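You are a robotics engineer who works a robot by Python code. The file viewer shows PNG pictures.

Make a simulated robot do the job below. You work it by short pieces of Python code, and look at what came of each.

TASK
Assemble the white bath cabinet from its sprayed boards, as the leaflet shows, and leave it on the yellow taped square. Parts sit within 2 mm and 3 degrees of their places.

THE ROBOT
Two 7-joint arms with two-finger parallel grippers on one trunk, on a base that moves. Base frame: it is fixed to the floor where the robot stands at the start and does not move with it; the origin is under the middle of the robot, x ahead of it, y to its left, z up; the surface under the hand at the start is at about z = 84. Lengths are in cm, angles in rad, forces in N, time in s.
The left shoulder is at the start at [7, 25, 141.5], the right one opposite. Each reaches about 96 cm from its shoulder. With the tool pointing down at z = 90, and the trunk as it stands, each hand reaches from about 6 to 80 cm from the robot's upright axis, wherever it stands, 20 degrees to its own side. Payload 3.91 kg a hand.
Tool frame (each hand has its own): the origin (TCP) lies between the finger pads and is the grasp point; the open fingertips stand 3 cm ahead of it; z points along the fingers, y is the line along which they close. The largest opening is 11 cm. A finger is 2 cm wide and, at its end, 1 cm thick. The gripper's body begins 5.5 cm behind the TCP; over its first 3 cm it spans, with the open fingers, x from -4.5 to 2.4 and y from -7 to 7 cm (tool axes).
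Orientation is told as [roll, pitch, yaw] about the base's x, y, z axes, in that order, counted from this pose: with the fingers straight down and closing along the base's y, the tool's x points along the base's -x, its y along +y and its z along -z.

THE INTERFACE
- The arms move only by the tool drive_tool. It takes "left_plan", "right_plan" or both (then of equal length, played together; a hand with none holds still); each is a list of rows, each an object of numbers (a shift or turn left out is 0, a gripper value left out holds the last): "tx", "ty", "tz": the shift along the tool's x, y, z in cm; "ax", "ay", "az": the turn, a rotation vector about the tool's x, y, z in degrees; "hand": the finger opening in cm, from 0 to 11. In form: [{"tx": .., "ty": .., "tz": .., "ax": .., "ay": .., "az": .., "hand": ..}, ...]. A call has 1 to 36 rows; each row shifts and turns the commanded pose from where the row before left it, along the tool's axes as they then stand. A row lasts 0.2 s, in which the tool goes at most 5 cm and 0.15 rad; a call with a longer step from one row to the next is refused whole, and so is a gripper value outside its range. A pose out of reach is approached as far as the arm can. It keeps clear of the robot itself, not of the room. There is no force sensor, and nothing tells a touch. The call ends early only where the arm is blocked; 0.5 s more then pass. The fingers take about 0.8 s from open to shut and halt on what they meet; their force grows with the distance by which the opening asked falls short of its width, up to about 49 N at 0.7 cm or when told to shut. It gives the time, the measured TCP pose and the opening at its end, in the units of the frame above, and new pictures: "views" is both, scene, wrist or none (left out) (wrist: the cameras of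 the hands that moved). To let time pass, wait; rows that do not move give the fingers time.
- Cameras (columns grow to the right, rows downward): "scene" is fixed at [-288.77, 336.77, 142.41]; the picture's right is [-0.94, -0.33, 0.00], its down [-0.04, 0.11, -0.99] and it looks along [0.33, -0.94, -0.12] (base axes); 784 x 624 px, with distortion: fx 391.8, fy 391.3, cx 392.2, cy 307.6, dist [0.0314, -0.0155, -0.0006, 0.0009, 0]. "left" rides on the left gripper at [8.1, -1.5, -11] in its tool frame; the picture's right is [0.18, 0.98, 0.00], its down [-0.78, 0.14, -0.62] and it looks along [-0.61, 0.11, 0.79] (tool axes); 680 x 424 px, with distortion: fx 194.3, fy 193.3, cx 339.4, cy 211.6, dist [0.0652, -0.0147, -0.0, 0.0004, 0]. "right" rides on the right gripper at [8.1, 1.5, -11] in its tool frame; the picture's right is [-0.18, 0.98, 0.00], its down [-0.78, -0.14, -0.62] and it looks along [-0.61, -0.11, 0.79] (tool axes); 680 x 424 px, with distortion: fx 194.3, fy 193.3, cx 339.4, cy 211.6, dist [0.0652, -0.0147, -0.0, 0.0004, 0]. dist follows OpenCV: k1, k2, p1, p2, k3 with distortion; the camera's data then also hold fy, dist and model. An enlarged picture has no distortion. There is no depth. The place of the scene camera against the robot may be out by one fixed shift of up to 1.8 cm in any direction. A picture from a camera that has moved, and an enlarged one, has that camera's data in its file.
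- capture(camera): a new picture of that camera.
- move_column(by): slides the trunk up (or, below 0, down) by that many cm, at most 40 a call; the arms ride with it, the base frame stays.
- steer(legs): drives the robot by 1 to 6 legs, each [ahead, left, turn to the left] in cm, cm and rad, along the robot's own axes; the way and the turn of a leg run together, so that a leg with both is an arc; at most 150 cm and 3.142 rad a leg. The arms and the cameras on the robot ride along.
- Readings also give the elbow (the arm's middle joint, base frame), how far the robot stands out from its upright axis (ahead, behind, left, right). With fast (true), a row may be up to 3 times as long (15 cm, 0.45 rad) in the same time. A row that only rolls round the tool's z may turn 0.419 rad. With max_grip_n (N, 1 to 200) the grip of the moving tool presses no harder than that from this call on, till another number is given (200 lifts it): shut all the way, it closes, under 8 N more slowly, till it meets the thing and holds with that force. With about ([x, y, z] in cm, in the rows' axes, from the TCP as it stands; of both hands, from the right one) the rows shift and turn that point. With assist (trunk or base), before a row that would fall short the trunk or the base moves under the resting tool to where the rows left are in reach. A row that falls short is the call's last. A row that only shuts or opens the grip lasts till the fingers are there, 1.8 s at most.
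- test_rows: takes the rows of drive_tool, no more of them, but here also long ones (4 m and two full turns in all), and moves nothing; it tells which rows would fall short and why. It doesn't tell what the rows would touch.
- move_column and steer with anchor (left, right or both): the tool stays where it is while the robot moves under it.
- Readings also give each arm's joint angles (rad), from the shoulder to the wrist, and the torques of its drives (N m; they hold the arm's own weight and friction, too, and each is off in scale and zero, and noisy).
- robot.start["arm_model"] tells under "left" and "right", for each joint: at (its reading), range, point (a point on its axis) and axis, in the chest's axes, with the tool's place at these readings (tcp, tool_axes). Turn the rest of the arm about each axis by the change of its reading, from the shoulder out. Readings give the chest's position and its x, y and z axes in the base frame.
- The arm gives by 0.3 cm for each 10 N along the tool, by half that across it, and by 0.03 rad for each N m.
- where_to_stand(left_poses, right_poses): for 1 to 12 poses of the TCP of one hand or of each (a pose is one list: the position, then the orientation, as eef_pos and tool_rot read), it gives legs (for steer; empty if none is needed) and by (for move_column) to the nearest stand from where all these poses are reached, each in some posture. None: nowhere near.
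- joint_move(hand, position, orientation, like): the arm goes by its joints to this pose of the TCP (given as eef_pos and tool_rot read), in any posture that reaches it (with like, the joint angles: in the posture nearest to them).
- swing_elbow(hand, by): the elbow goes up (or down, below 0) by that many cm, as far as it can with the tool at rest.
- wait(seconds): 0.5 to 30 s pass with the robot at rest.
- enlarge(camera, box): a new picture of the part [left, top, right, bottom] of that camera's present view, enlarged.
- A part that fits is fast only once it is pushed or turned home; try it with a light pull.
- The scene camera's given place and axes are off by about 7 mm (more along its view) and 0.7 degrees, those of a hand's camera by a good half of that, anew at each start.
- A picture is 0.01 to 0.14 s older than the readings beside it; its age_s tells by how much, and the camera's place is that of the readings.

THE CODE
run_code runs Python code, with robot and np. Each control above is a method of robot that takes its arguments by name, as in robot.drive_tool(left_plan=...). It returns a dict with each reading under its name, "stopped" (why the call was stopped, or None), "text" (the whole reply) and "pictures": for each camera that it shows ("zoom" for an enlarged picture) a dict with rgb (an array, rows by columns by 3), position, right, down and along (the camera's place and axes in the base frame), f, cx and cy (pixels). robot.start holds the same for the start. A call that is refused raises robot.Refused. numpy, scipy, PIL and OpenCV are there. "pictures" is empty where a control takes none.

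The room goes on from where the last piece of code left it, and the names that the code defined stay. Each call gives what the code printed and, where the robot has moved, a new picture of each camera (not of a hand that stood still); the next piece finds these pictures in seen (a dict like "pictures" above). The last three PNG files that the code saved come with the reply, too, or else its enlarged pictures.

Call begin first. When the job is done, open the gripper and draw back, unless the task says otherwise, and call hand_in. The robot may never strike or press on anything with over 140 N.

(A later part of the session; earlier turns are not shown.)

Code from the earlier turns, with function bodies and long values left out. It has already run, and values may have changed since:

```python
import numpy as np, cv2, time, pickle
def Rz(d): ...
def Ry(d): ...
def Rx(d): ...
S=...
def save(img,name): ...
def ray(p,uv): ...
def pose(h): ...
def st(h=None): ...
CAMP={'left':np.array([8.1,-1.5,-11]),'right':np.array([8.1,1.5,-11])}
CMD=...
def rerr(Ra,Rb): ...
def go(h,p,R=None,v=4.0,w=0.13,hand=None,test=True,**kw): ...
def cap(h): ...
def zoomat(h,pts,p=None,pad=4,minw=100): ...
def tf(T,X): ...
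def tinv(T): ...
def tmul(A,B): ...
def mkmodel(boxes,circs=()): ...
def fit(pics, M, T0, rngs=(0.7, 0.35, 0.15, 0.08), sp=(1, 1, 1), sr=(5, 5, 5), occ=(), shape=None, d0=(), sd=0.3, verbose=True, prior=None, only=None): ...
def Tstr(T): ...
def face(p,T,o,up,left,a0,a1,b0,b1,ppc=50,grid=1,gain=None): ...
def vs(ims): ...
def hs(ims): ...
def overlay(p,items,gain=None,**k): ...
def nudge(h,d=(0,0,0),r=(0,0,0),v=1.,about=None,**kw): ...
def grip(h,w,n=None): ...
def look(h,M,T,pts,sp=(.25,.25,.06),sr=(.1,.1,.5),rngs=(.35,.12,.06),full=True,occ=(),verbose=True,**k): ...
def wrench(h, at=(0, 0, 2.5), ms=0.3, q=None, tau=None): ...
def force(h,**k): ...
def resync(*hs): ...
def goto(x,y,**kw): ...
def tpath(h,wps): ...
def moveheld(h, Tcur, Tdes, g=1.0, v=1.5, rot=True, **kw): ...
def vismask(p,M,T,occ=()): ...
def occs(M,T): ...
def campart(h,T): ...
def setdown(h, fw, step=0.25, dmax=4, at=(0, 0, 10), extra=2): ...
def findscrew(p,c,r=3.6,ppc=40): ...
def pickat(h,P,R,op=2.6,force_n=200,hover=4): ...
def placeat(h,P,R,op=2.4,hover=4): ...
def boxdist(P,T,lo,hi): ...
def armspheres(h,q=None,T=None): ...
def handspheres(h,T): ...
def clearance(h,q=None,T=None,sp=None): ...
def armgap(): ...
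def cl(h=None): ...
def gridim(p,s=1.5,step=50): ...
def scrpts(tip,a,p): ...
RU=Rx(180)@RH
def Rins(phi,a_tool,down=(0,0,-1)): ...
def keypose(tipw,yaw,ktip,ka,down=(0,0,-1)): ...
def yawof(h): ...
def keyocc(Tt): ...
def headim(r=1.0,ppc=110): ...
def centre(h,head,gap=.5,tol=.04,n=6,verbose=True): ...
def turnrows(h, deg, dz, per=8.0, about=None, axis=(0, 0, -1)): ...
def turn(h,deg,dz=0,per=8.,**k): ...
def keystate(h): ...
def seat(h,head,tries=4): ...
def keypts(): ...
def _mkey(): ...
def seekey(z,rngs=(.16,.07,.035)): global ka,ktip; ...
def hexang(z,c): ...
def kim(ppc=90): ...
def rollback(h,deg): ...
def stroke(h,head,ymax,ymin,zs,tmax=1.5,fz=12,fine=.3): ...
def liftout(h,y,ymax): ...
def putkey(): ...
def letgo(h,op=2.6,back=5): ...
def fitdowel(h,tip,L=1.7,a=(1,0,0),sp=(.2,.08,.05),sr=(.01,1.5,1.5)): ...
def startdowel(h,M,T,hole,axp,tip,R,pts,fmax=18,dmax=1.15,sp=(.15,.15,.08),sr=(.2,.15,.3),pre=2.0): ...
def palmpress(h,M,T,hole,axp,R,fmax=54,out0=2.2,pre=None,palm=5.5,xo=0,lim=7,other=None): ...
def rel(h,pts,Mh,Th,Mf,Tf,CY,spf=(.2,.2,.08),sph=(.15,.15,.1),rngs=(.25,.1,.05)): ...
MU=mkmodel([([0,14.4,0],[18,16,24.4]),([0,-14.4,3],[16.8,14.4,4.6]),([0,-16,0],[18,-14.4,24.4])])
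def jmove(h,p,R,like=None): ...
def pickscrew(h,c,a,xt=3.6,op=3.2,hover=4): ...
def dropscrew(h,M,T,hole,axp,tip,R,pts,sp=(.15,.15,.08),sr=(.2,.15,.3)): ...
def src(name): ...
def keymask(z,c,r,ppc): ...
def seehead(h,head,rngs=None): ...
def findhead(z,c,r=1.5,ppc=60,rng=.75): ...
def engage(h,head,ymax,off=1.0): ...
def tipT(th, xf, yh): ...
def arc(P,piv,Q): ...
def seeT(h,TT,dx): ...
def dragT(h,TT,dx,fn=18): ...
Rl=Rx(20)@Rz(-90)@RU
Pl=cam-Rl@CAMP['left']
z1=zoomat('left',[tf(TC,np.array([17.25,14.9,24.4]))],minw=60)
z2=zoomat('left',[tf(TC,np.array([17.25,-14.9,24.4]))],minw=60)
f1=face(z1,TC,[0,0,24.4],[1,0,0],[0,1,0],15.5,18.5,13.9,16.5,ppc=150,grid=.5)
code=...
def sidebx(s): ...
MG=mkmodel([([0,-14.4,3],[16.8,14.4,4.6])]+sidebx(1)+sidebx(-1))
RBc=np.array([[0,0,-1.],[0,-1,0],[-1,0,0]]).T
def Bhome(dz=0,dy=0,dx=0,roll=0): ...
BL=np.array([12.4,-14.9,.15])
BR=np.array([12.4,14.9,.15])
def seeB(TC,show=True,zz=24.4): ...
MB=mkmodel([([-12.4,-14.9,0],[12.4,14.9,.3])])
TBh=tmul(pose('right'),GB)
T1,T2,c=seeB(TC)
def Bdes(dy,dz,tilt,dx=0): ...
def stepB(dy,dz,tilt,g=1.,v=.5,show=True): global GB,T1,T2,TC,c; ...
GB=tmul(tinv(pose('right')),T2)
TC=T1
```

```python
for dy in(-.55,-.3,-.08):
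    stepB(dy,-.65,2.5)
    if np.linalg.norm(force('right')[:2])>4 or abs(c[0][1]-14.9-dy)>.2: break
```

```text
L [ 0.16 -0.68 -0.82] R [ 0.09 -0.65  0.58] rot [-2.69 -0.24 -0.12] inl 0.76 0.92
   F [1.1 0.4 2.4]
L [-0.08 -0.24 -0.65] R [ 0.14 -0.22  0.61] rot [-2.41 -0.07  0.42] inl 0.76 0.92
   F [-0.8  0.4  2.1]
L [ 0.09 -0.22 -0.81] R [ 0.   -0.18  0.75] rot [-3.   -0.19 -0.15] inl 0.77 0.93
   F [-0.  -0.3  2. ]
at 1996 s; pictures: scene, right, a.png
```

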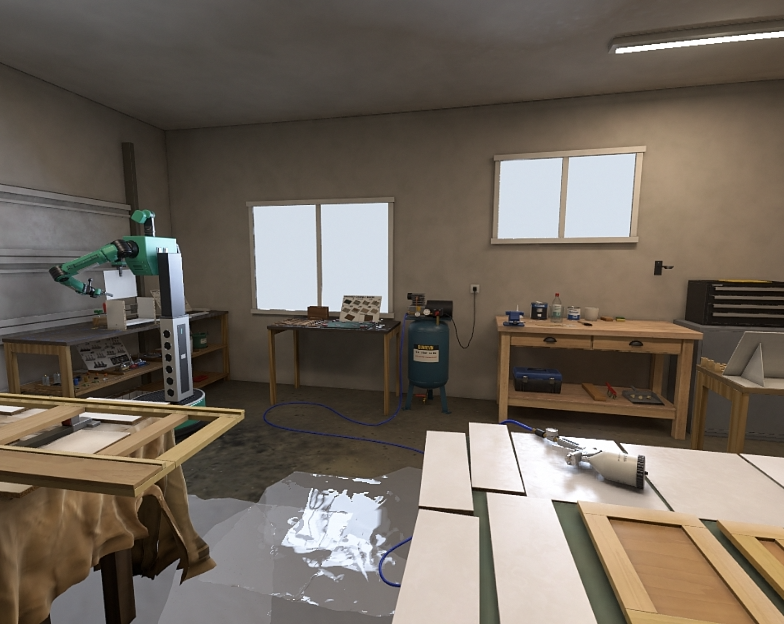

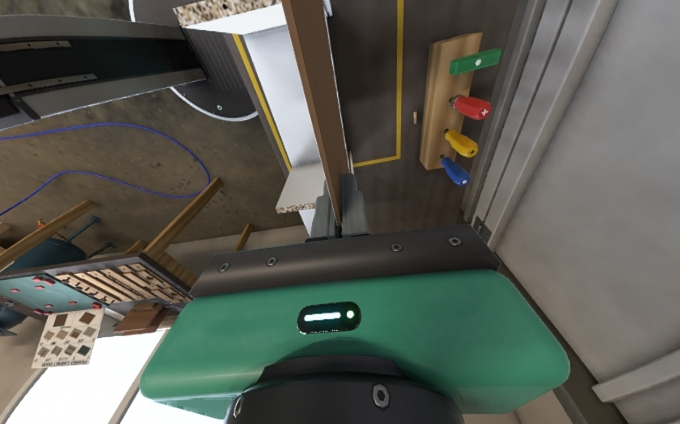

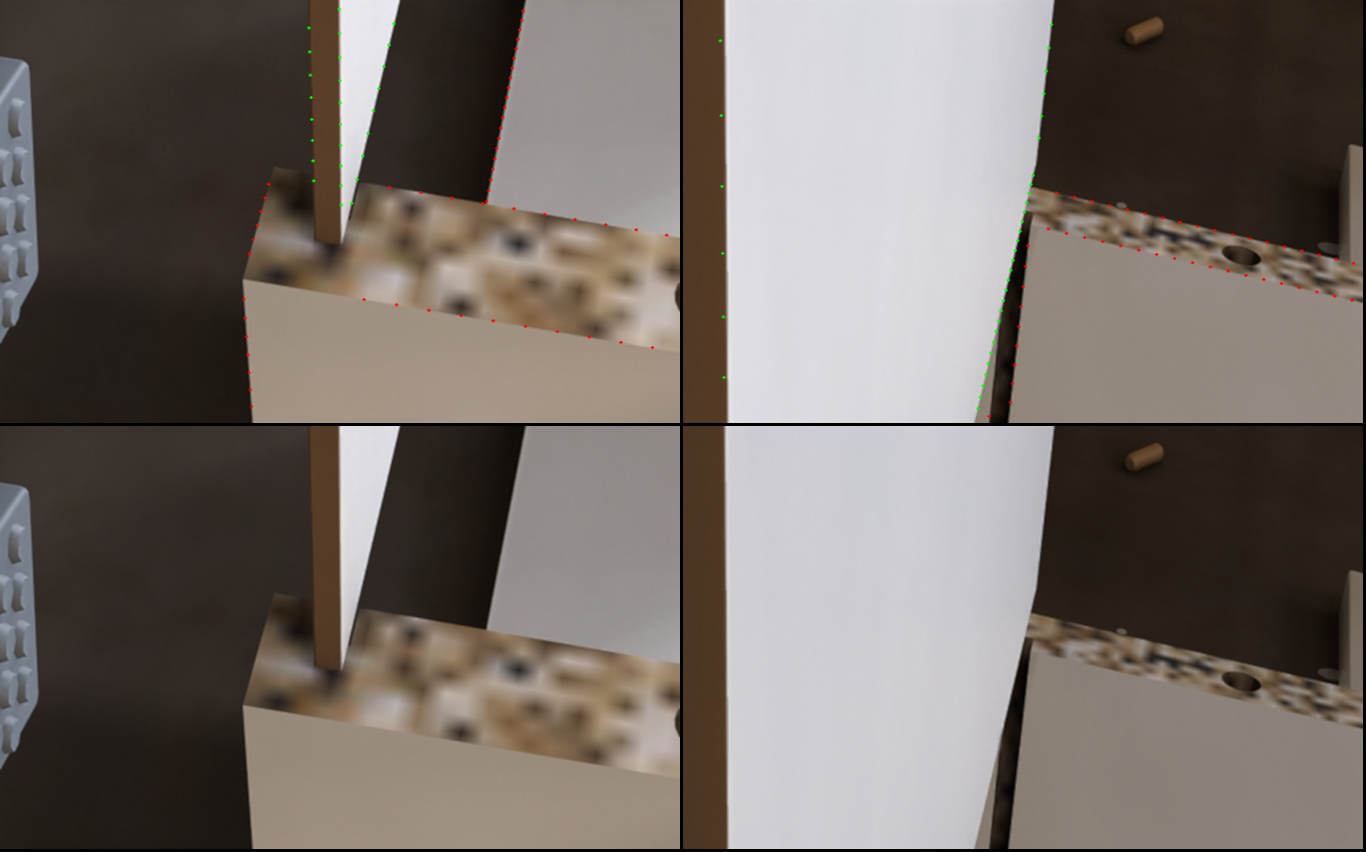

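```python
nudge('right',[0,0,.8]); ppA=seeB(TC,False) and seeB.pp
Rf=Rz(-25)@Ry(10)@RU; camf=np.array([36,102,120.]); Pf=camf-Rf@CAMP['left']; print(Pf)
print(tpath('left',[(Pl+[-4,8,3],Rl),(Pf,Rf)]))
go('left',Pl+[-4,8,3],Rl,v=3); go('left',Pf,Rf,v=3); cl(); st()
seeB.r=(1.2,.7,.3,.15,.06)
T1,T2,c=seeB(TC); seeB.r=(.3,.15,.06)
save(overlay(seeB.pp[0],[tf(T1,MG['P'][::3]),tf(T2,MB['P'][::3])]),'b.png')
```

```text
L [ 0.08 -0.41 -0.13] R [-0.01 -0.37  1.48] rot [-3.1  -0.14 -0.16] inl 0.74 0.95
[ 43.909  96.657 110.113]
every row is in reach
 clear left {'bench': 22.9, 'wall': 57.6, 'tools': 44.2, 'cab': 6.6} arms 30.9
 clear right {'bench': 53.4, 'wall': 32.5, 'tools': 36.7, 'cab': 31.3} arms 30.9
left pos [ 43.99  96.37 109.93] rpy [ -2.   79.9 152.9] open 11.0 q [ 0.17  0.58 -1.32  2.06  2.06  0.91  1.48] elb [ 18. 140. 117.]
right pos [ 59.88  77.68 131.65] rpy [  0.   -1.4 -91. ] open 0.27 q [ 1.34  0.68 -1.27  1.87  1.43 -1.79  2.74] elb [ 43.  46. 144.]
chest [  4.7  94.8 150.8] head -0.2 t 2000.4 stopped None
L [0.51 0.21 0.61] R [0.21 0.23 1.65] rot [-2.   -0.28 -0.57] inl 0.71 0.93
at 2000 s; pictures: scene, right, left, a.png, b.png
```

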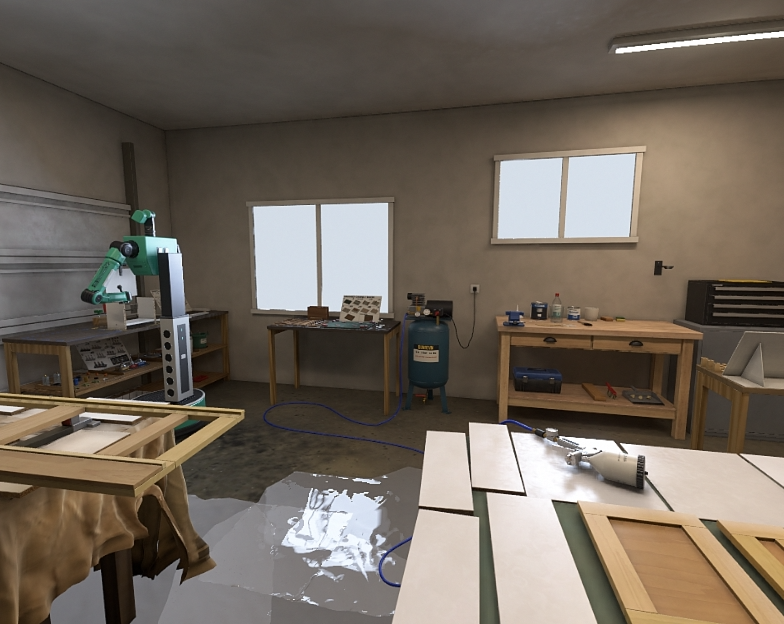

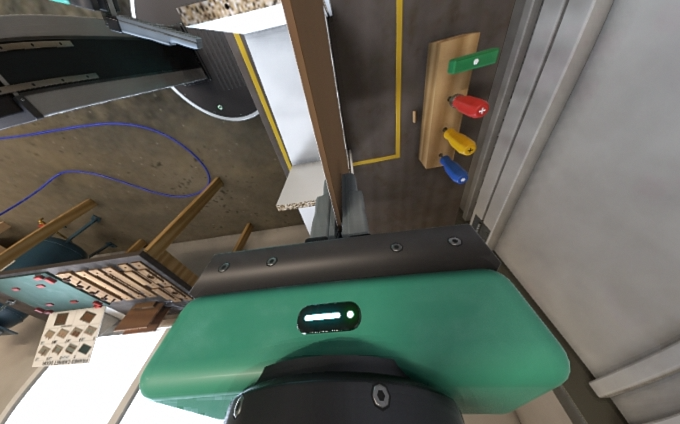

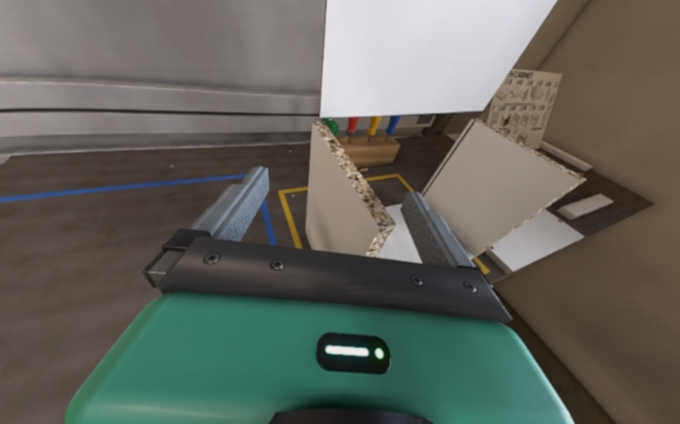

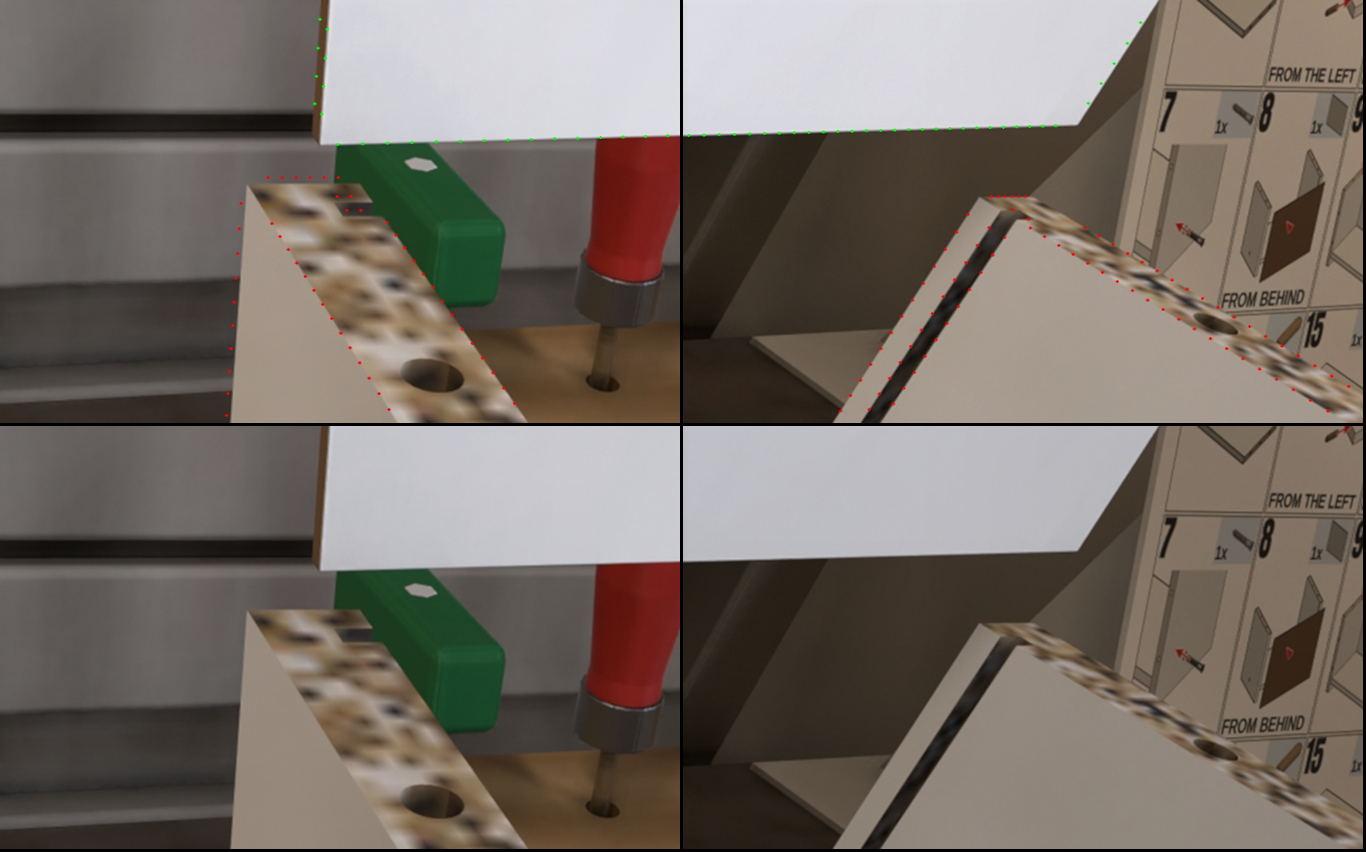

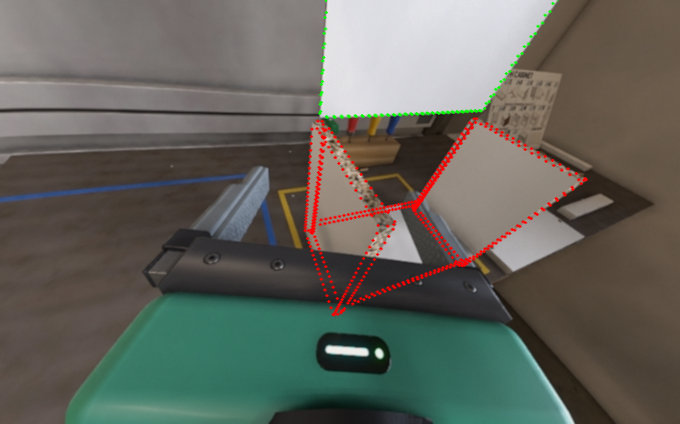

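```python
ppB=seeB.pp
def crop(p,u,v,r=70,s=4):
    im=cv2.resize(np.ascontiguousarray(p['rgb'][v-r:v+r,u-r:u+r]),None,fx=s,fy=s,interpolation=cv2.INTER_CUBIC)
    for k in range(-r,r):
        if (u+k)%20==0: cv2.line(im,(int((k+r+.5)*s),0),(int((k+r+.5)*s),8),(0,255,255),1); cv2.putText(im,str(u+k),(int((k+r)*s)-10,20),0,.4,(0,255,255),1)
        if (v+k)%20==0: cv2.line(im,(0,int((k+r+.5)*s)),(8,int((k+r+.5)*s)),(0,255,255),1); cv2.putText(im,str(v+k),(10,int((k+r)*s)+5),0,.4,(0,255,255),1)
    return im
save(vs([hs([crop(ppA[1],330,200),crop(ppA[2],345,180)]),hs([crop(ppB[1],320,175),crop(ppB[2],345,170)])]),'a.png')
```

```text
at 2000 s; pictures: a.png
```

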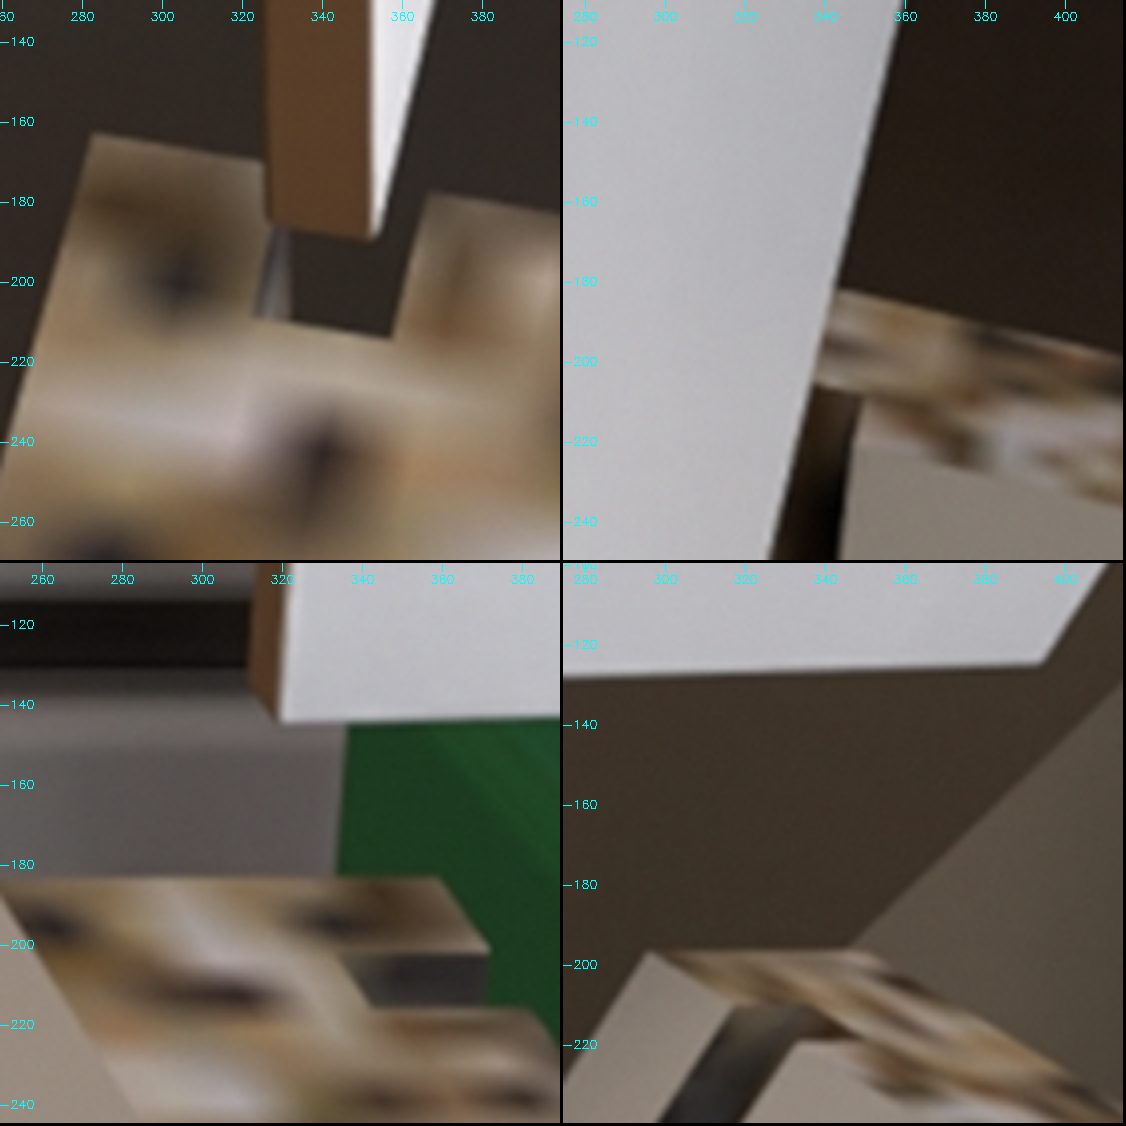

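```python
def locray(p,uv,uvref,ref,T):
    # ray (in frame T) through uv, camera shifted so that uvref hits ref
    Ti=tinv(T); o=tf(Ti,np.array(p['position'])); d=Ti[1]@ray(p,[uv])[0]; dr=Ti[1]@ray(p,[uvref])[0]
    ref=np.array(ref,float); o2=ref-dr*((ref-o)@dr); return o2,d
def tri2(rs):
    A=0;b=0
    for o,d in rs: M=np.eye(3)-np.outer(d,d); A=A+M; b=b+M@o
    X=np.linalg.solve(A,b); return X,[round(float(np.linalg.norm(np.cross(X-o,d))),3) for o,d in rs]
def onx(r,x): return r[0]+r[1]*(x-r[0][0])/r[1][0]
XL,e=tri2([locray(ppA[1],[353.5,189],[366.5,177.5],[17.05,14.4,24.4],TC),locray(ppB[1],[319.5,144.2],[382,216],[17.05,14.4,24.4],TC)]); print('left white corner',XL-[17.1,14.9,24.4],e)
for x in(17.0,17.1,17.2): print('right',onx(locray(ppB[2],[394,124.5],[332.5,218.5],[17.05,-14.4,24.4],TC),x)-[17.1,-14.9,24.4])
# x at right corner from view A: plane through the bottom edge
r1=locray(ppA[2],[358,115],[347,221],[17.05,-14.4,24.4],TC); r2=locray(ppA[2],[326.5,248],[347,221],[17.05,-14.4,24.4],TC); n=np.cross(r1[1],r2[1])
print('x right',(r1[0]@n-n[1]*(-14.6)-n[2]*26.3)/n[0]-17.1)
TBh=tmul(pose('right'),(np.array([-.17,.15,9.6]),np.round(GB[1]))); print('nominal',tf(tinv(TC),tf(TBh,np.array([BL,BR])))-[[17.25,14.9,24.4],[17.25,-14.9,24.4]],Tstr(tmul(tinv(TC),pose('right'))))
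```

```text
left white corner [-0.084  0.496  0.966] [0.0, 0.0]
right [-0.1    0.619  1.78 ]
right [0.    0.455 1.739]
right [0.1   0.291 1.698]
x right -0.06657233534338403
nominal [[0.085 0.291 0.894]
 [0.094 0.301 1.675]] [17.32  1.04 47.67] [179.95   1.5   90.02]
at 2000 s; pictures: none, as the robot has not moved
```

```python
Rm=Rz(0.03)@Rx(-1.54)@RBc; T2=tmul(TC,(np.array([17.25-.08,14.9+.5,24.4+.97])-Rm@BL,Rm)); GB=tmul(tinv(pose('right')),T2); print(Tstr(GB)); TC0=TC; GB0=GB
code='''
def dense(boxes,c,r,s=8):
    M=mkmodel([(np.array(lo)*s,np.array(hi)*s) for lo,hi in boxes]); M['P']=M['P']/s; M['boxes']=list(boxes)
    k=np.linalg.norm(M['P']-np.array(c),axis=1)<r
    for n in('P','Tn','A','B','id'): M[n]=M[n][k]
    return M
MGl=dense(sidebx(1),[17.25,15,24.4],2.0); MGr=dense(sidebx(-1),[17.0,-14.6,24.0],4.0,4)
MBl=dense(MB['boxes'],BL,2.2); MBr=dense(MB['boxes'],BR,5.0,3)
def seeB2(show=True):
    TBh=tmul(pose('right'),GB); pp=[zoomat('left',tf(TC,np.array([[17.25,s*14.9,24.4]])),minw=60) for s in(1,-1)]; out=[]; ims=[]; inl=[]
    for k,(p,Mg,Mb,C,s) in enumerate(zip(pp,(MGl,MGr),(MBl,MBr),(BL,BR),(1,-1))):
        oB=[(TBh,np.array(lo)-.15,np.array(hi)+.15) for lo,hi in MB['boxes']]
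        A=fit([p],Mg,TC,sp=(.2,.2,.002),sr=(.01,.01,.01),rngs=(.25,.1,.04),occ=oB,verbose=False); inl.append(fit.last['inl'])
        B=fit([p],Mb,(TBh[0]+A[0]-TC[0],TBh[1]),sp=(.2,.2 if k==0 else .002,.002),sr=(.01,.01,.01),rngs=(.22,.1,.04),occ=occs(Mg,A),verbose=False); inl.append(fit.last['inl'])
        out.append(tf(tinv(A),tf(B,C))-[17.25,s*14.9,24.4])
        ims.append(vs([overlay(p,[tf(A,Mg['P'][vismask(p,Mg,A,oB)]),tf(B,Mb['P'][vismask(p,Mb,B,occs(Mg,A))])]),p['rgb']]))
    pr=tf(tinv(TC),tf(TBh,np.array([BL,BR])))-[[17.25,14.9,24.4],[17.25,-14.9,24.4]]
    print('L',out[0].round(2),'Rx %.2f'%out[1][0],'| arm L',pr[0].round(2),'R',pr[1].round(2),'inl',np.round(inl,2),'F',force('right'))
    if show: save(hs(ims),'a.png')
    seeB2.pp=pp; return out[0],np.array([out[1][0],out[0][1],pr[1][2]])
def movB(L,R,Ld,Rdes,g=1.,v=.5):
    # move the hand so that the corners go from L,R to Ld,Rdes (x and z of the right one)
    dL=(np.array(Ld)-L)*g; dR=(np.array(Rdes)-R)*g; r=np.degrees([(dL[2]-dR[2])/29.8,0,(dR[0]-dL[0])/29.8])
    nudge('right',TC[1]@dL,TC[1]@r,v=v,about=tf(tmul(CMD['right'],GB),BL))
'''
open('lib39.py','w').write(code); exec(code)
go('left',Pl+[-4,8,3],Rl,v=3); go('left',Pl,Rl,v=2)
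L,R=seeB2()
```

```text
[ 0.05 -0.    9.51] [-140.02  -89.94 -129.99]
L [-0.08  0.53  0.97] Rx -0.07 | arm L [-0.16  0.63  0.97] R [-0.11  0.64  1.83] inl [1. 1. 1. 1.] F [-0.6 -0.   2.1]
at 2004 s; pictures: scene, left, a.png
```

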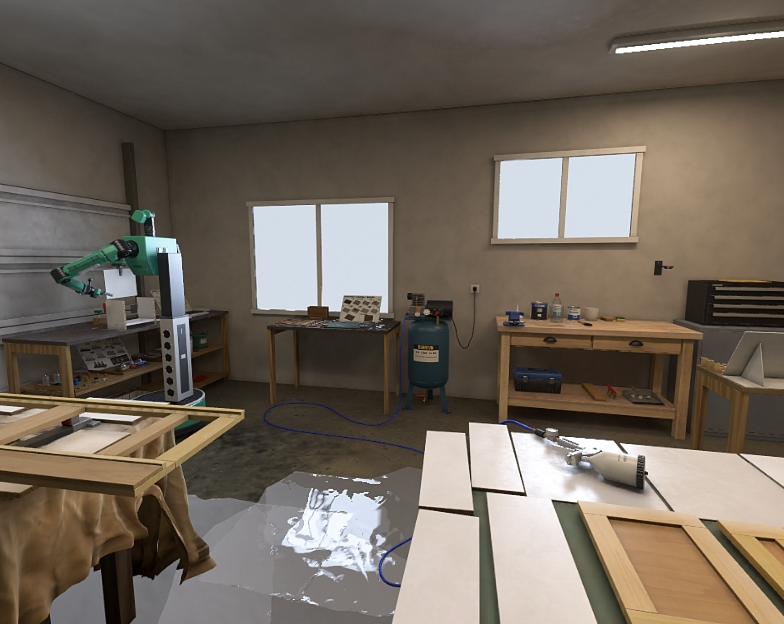

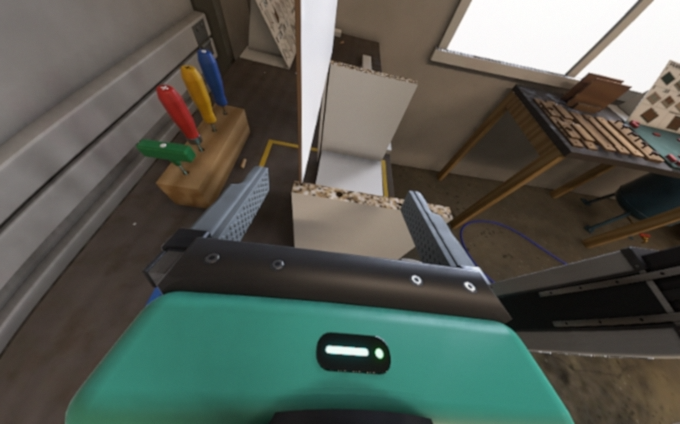

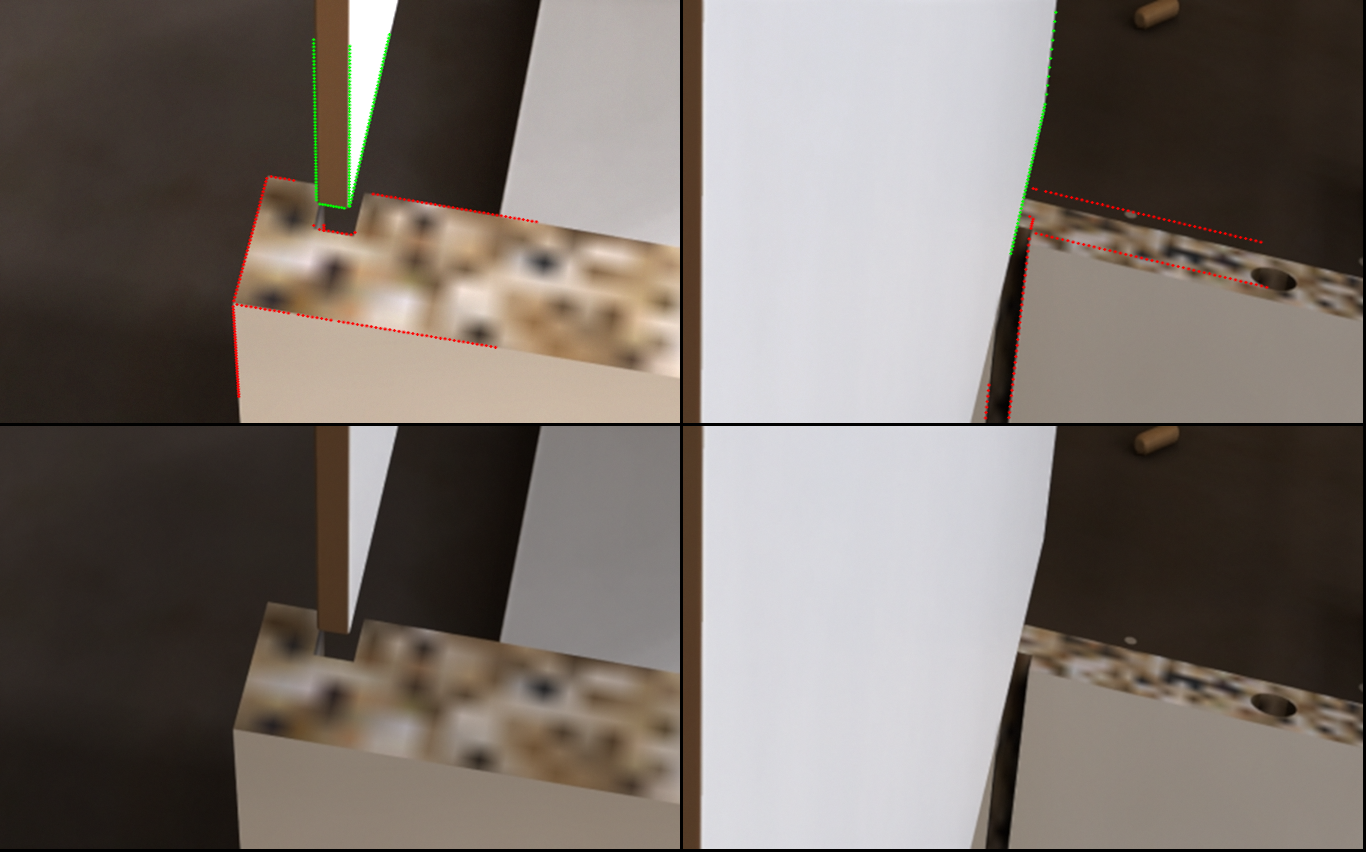

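```python
code=code.replace("A=fit([p],Mg,TC,sp=(.2,.2,.002),sr=(.01,.01,.01),rngs=(.25,.1,.04)","A=fit([p],Mg,TC,sp=(.2,.2,.002 if k==0 else .25),sr=(.01,.01,.01),rngs=(.25,.1,.04) if k==0 else (.35,.3,.12,.05)")
open('lib39.py','w').write(code); exec(code)
movB(L,R,[0,-.95,.4],[0,0,1.6]); L,R=seeB2()
movB(L,R,[0,-.9,-.6],[0,0,.6]); L,R=seeB2()
movB(L,R,[0,-.7,-.6],[0,0,.6],g=.8); L,R=seeB2()
```

```text
L [ 0.02 -0.92  0.5 ] Rx 0.08 | arm L [-0.11 -0.84  0.5 ] R [-0.   -0.82  1.54] inl [1. 1. 1. 1.] F [ 0.2 -0.2  2. ]
L [-0.08 -1.01 -0.63] Rx -0.04 | arm L [-0.21 -1.03 -0.63] R [-0.17 -0.99  0.74] inl [1. 1. 1. 1.] F [-1.1  0.5  2.5]
L [-0.32 -0.67 -0.72] Rx -0.15 | arm L [-0.18 -0.59 -0.72] R [-0.25 -0.57  0.41] inl [1. 1. 1. 1.] F [ 0.7 -0.1  2.5]
at 2007 s; pictures: scene, right, a.png
```

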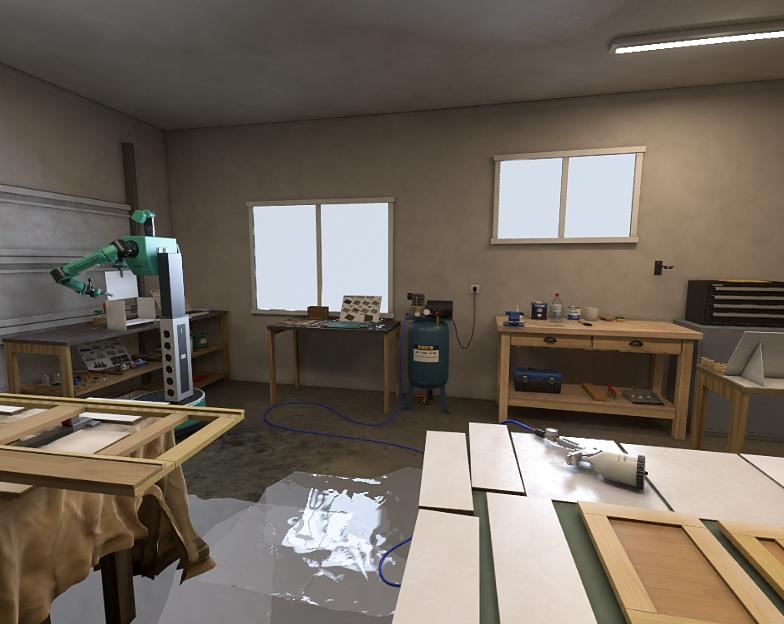

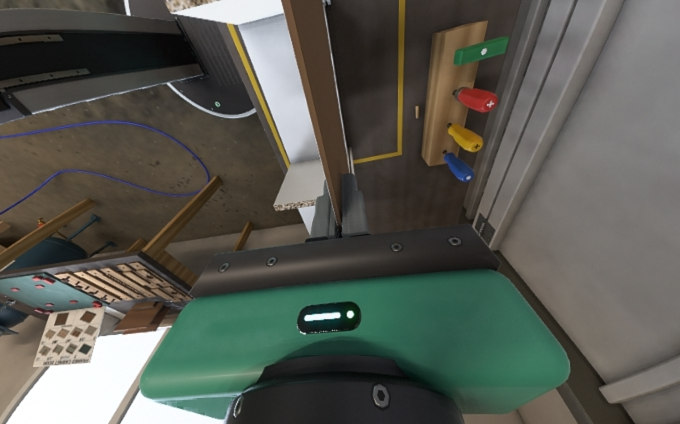

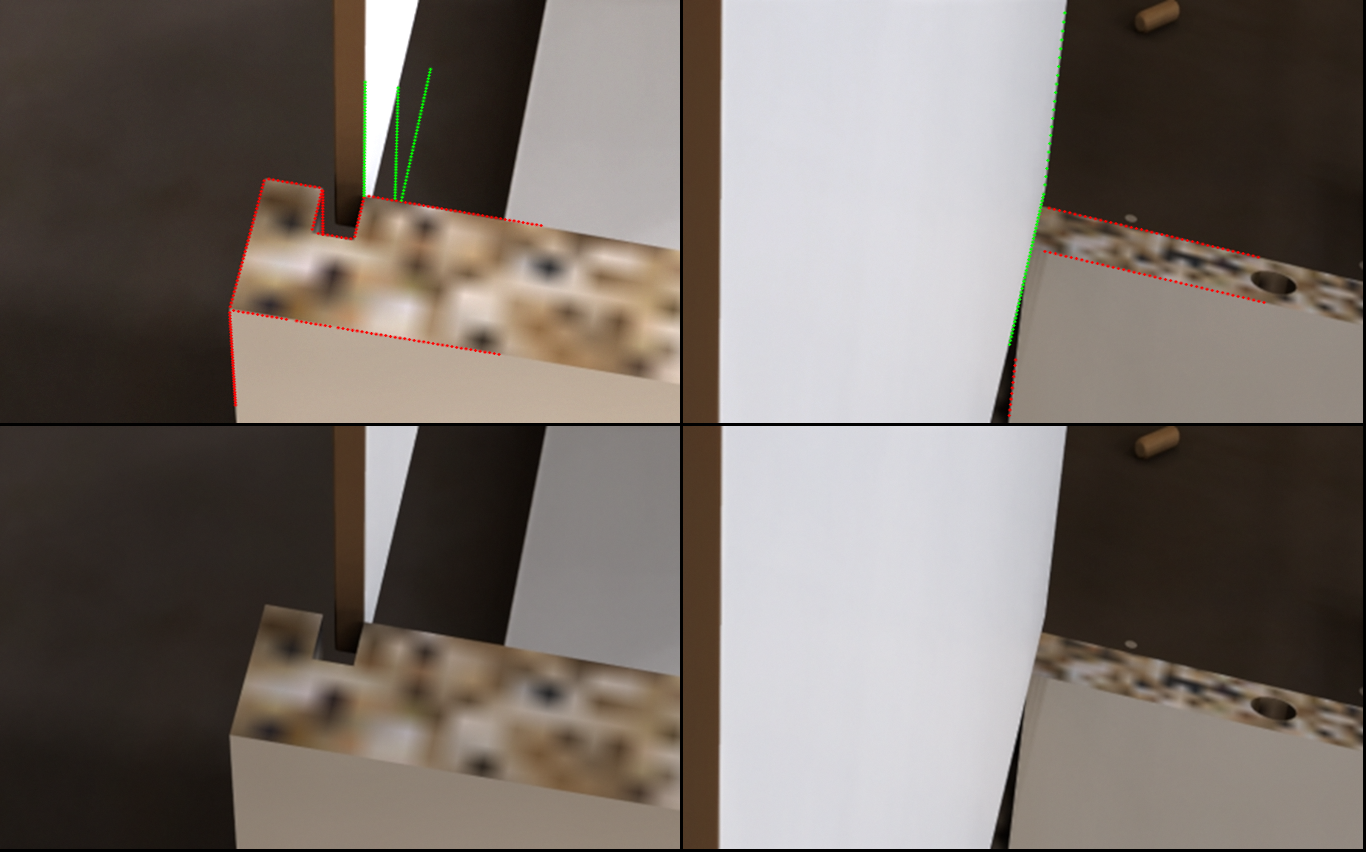

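```python
TBh=tmul(pose('right'),GB); GB=tmul(tinv(pose('right')),(TBh[0]+TC[1]@np.array([.12,-.05,0]),TBh[1]))
code=code.replace("rngs=(.22,.1,.04),occ=occs(Mg,A)","rngs=(.14,.08,.04),occ=occs(Mg,A)"); open('lib39.py','w').write(code); exec(code)
L,R=seeB2()
for i in range(3):
    if abs(L[0])<.035: break
    movB(L,R,[0,L[1],L[2]],[0,0,.65],g=.8); L,R=seeB2()
nudge('right',TC[1]@np.array([0,.35,0]),v=.3); L,R=seeB2()
```

```text
L [-0.04 -0.62 -0.72] Rx -0.20 | arm L [-0.06 -0.64 -0.72] R [-0.13 -0.62  0.41] inl [1.   1.   0.93 1.  ] F [ 0.7 -0.1  2.5]
L [ 0.24 -0.84 -0.7 ] Rx 0.21 | arm L [ 0.1 -0.7 -0.7] R [ 0.24 -0.67  0.67] inl [1.   0.99 0.99 0.94] F [ 0.9 -0.2  1.7]
nothing visible
L [-0.16 -0.74 -0.73] Rx -0.05 | arm L [-0.13 -0.77 -0.73] R [-0.05 -0.74  0.64] inl [1. 1. 1. 1.] F [-0.3 -0.4  2.2]
L [-0.05 -0.65 -0.57] Rx 0.02 | arm L [-0.08 -0.83 -0.57] R [-0.01 -0.8   0.8 ] inl [1. 1. 1. 1.] F [1.5 0.5 2.2]
L [-0.05 -0.35 -0.69] Rx -0.04 | arm L [-0.1  -0.37 -0.69] R [-0.08 -0.34  0.68] inl [1. 1. 1. 1.] F [-0.5  0.3  2.3]
at 2009 s; pictures: scene, right, a.png
```

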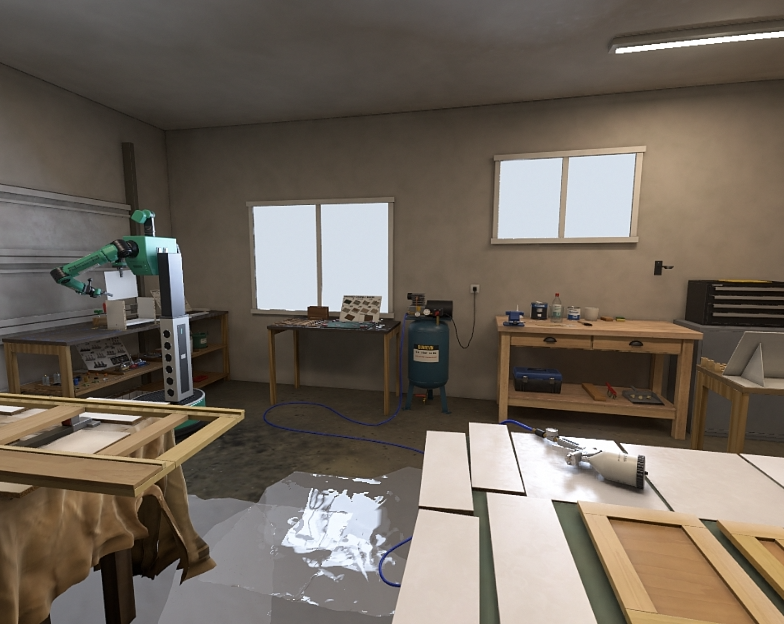

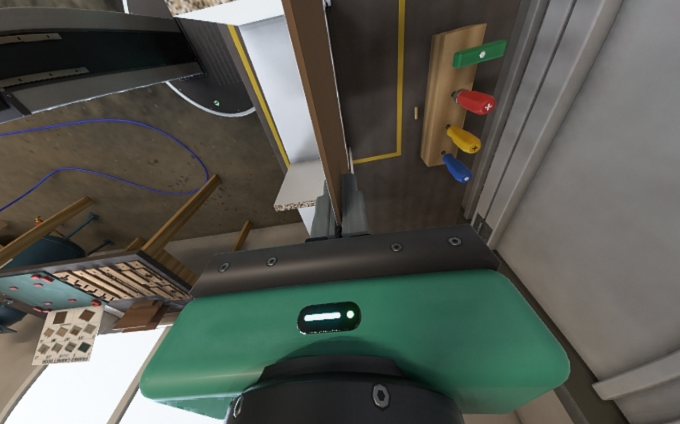

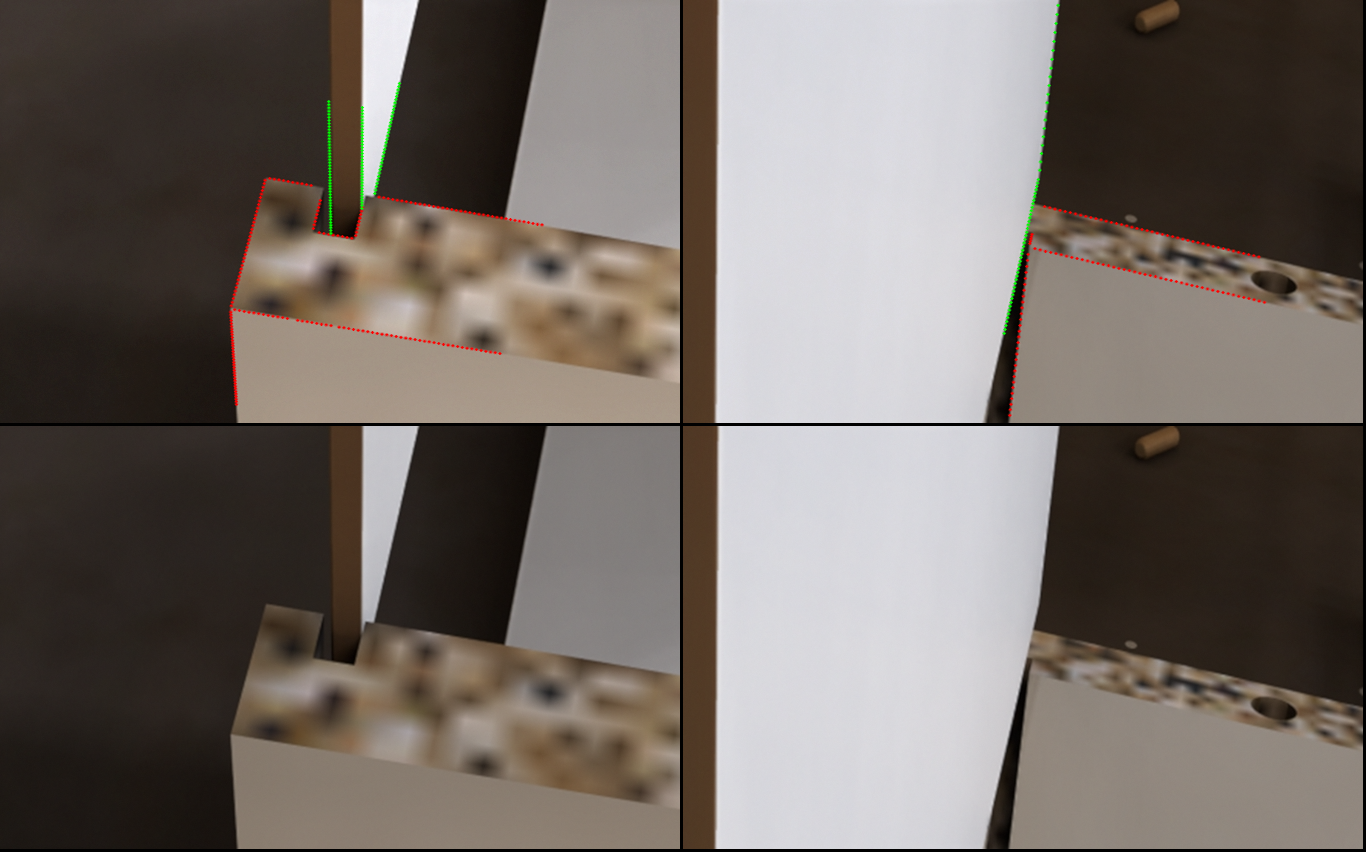

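```python
nudge('right',TC[1]@np.array([.03,.3,0]),v=.3); L,R=seeB2()
nudge('right',TC[1]@np.array([0,.25,-.1]),v=.3); L,R=seeB2(); print(wrench('right'))
```

```text
L [-0.07  0.11 -0.68] Rx -0.03 | arm L [-0.03  0.11 -0.68] R [0.04 0.14 0.69] inl [1.   1.   0.99 1.  ] F [0.9 0.  2.2]
nothing visible
L [-0.05  0.   -0.95] Rx 0.02 | arm L [ 0.03  0.01 -0.95] R [0.02 0.05 0.59] inl [1. 1. 1. 1.] F [0.5 2.1 1.7]
(array([0.529, 2.063, 1.67 ]), array([-0.032,  0.081,  0.051]))
at 2011 s; pictures: scene, right, a.png
```

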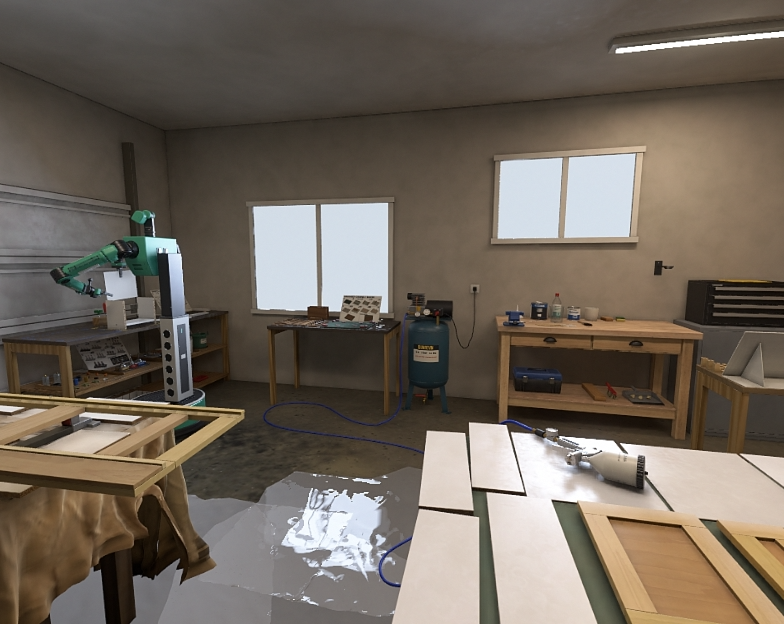

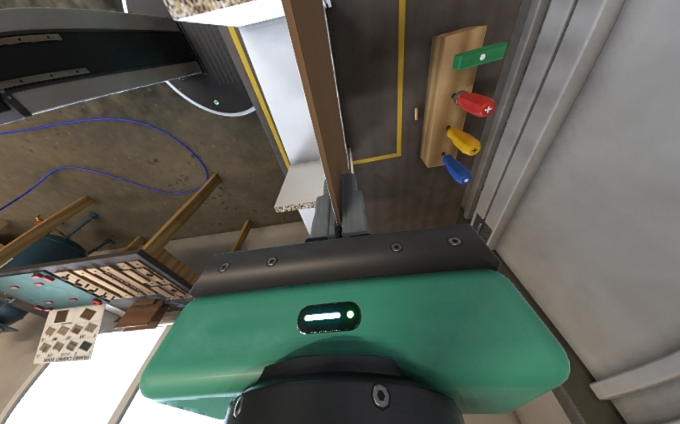

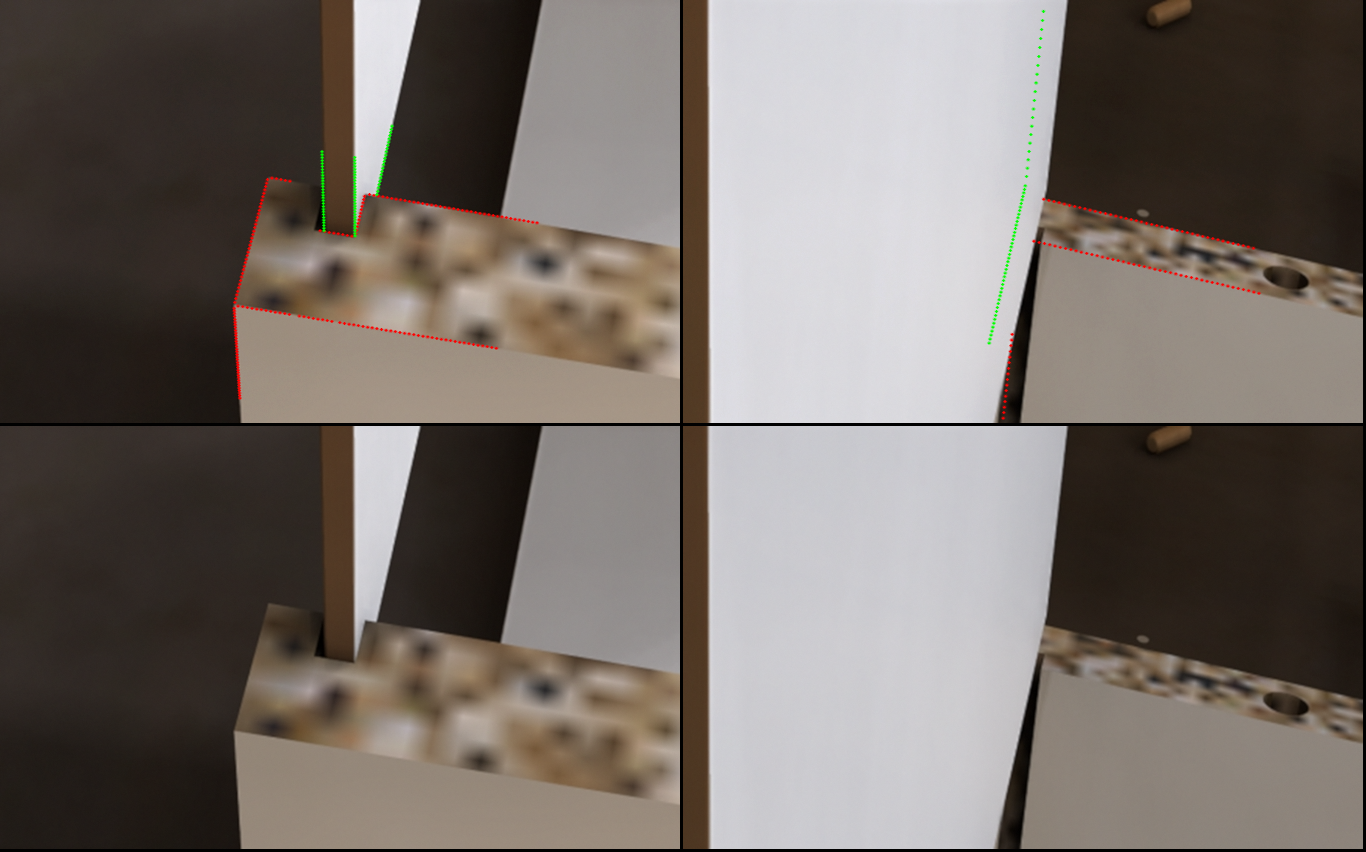

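```python
def armB():
    TBh=tmul(pose('right'),GB); pr=tf(tinv(TC),tf(TBh,np.array([BL,BR])))-[[17.25,14.9,24.4],[17.25,-14.9,24.4]]; F,M=wrench('right')
    print('arm L',pr[0].round(2),'R',pr[1].round(2),'F',F.round(1),'M',M.round(2)); return pr,F
Z=np.zeros(3)
movB(Z,Z,[.03,0,0],[.07,0,-.35]); armB()
for i in range(3):
    movB(Z,Z,[0,0,0],[0,0,-.25]); pr,F=armB()
    if F[2]<-1.5: break
pp=[zoomat('left',tf(TC,np.array([[17.25,s*14.9,24.4]])),minw=60) for s in(1,-1)]; save(hs([p['rgb'] for p in pp]),'a.png')
```

```text
arm L [ 0.02 -0.05 -0.85] R [ 0.1  -0.02  0.37] F [0.2 1.9 1.4] M [0.16 0.21 0.03]
arm L [-0.03  0.03 -0.82] R [0.04 0.05 0.07] F [1.  2.8 0.3] M [ 0.01  0.04 -0.07]
arm L [-0.05  0.01 -0.81] R [0.02 0.03 0.08] F [ 0.2 -0.4 -1.9] M [0.56 0.31 0.08]
at 2012 s; pictures: scene, right, a.png
```

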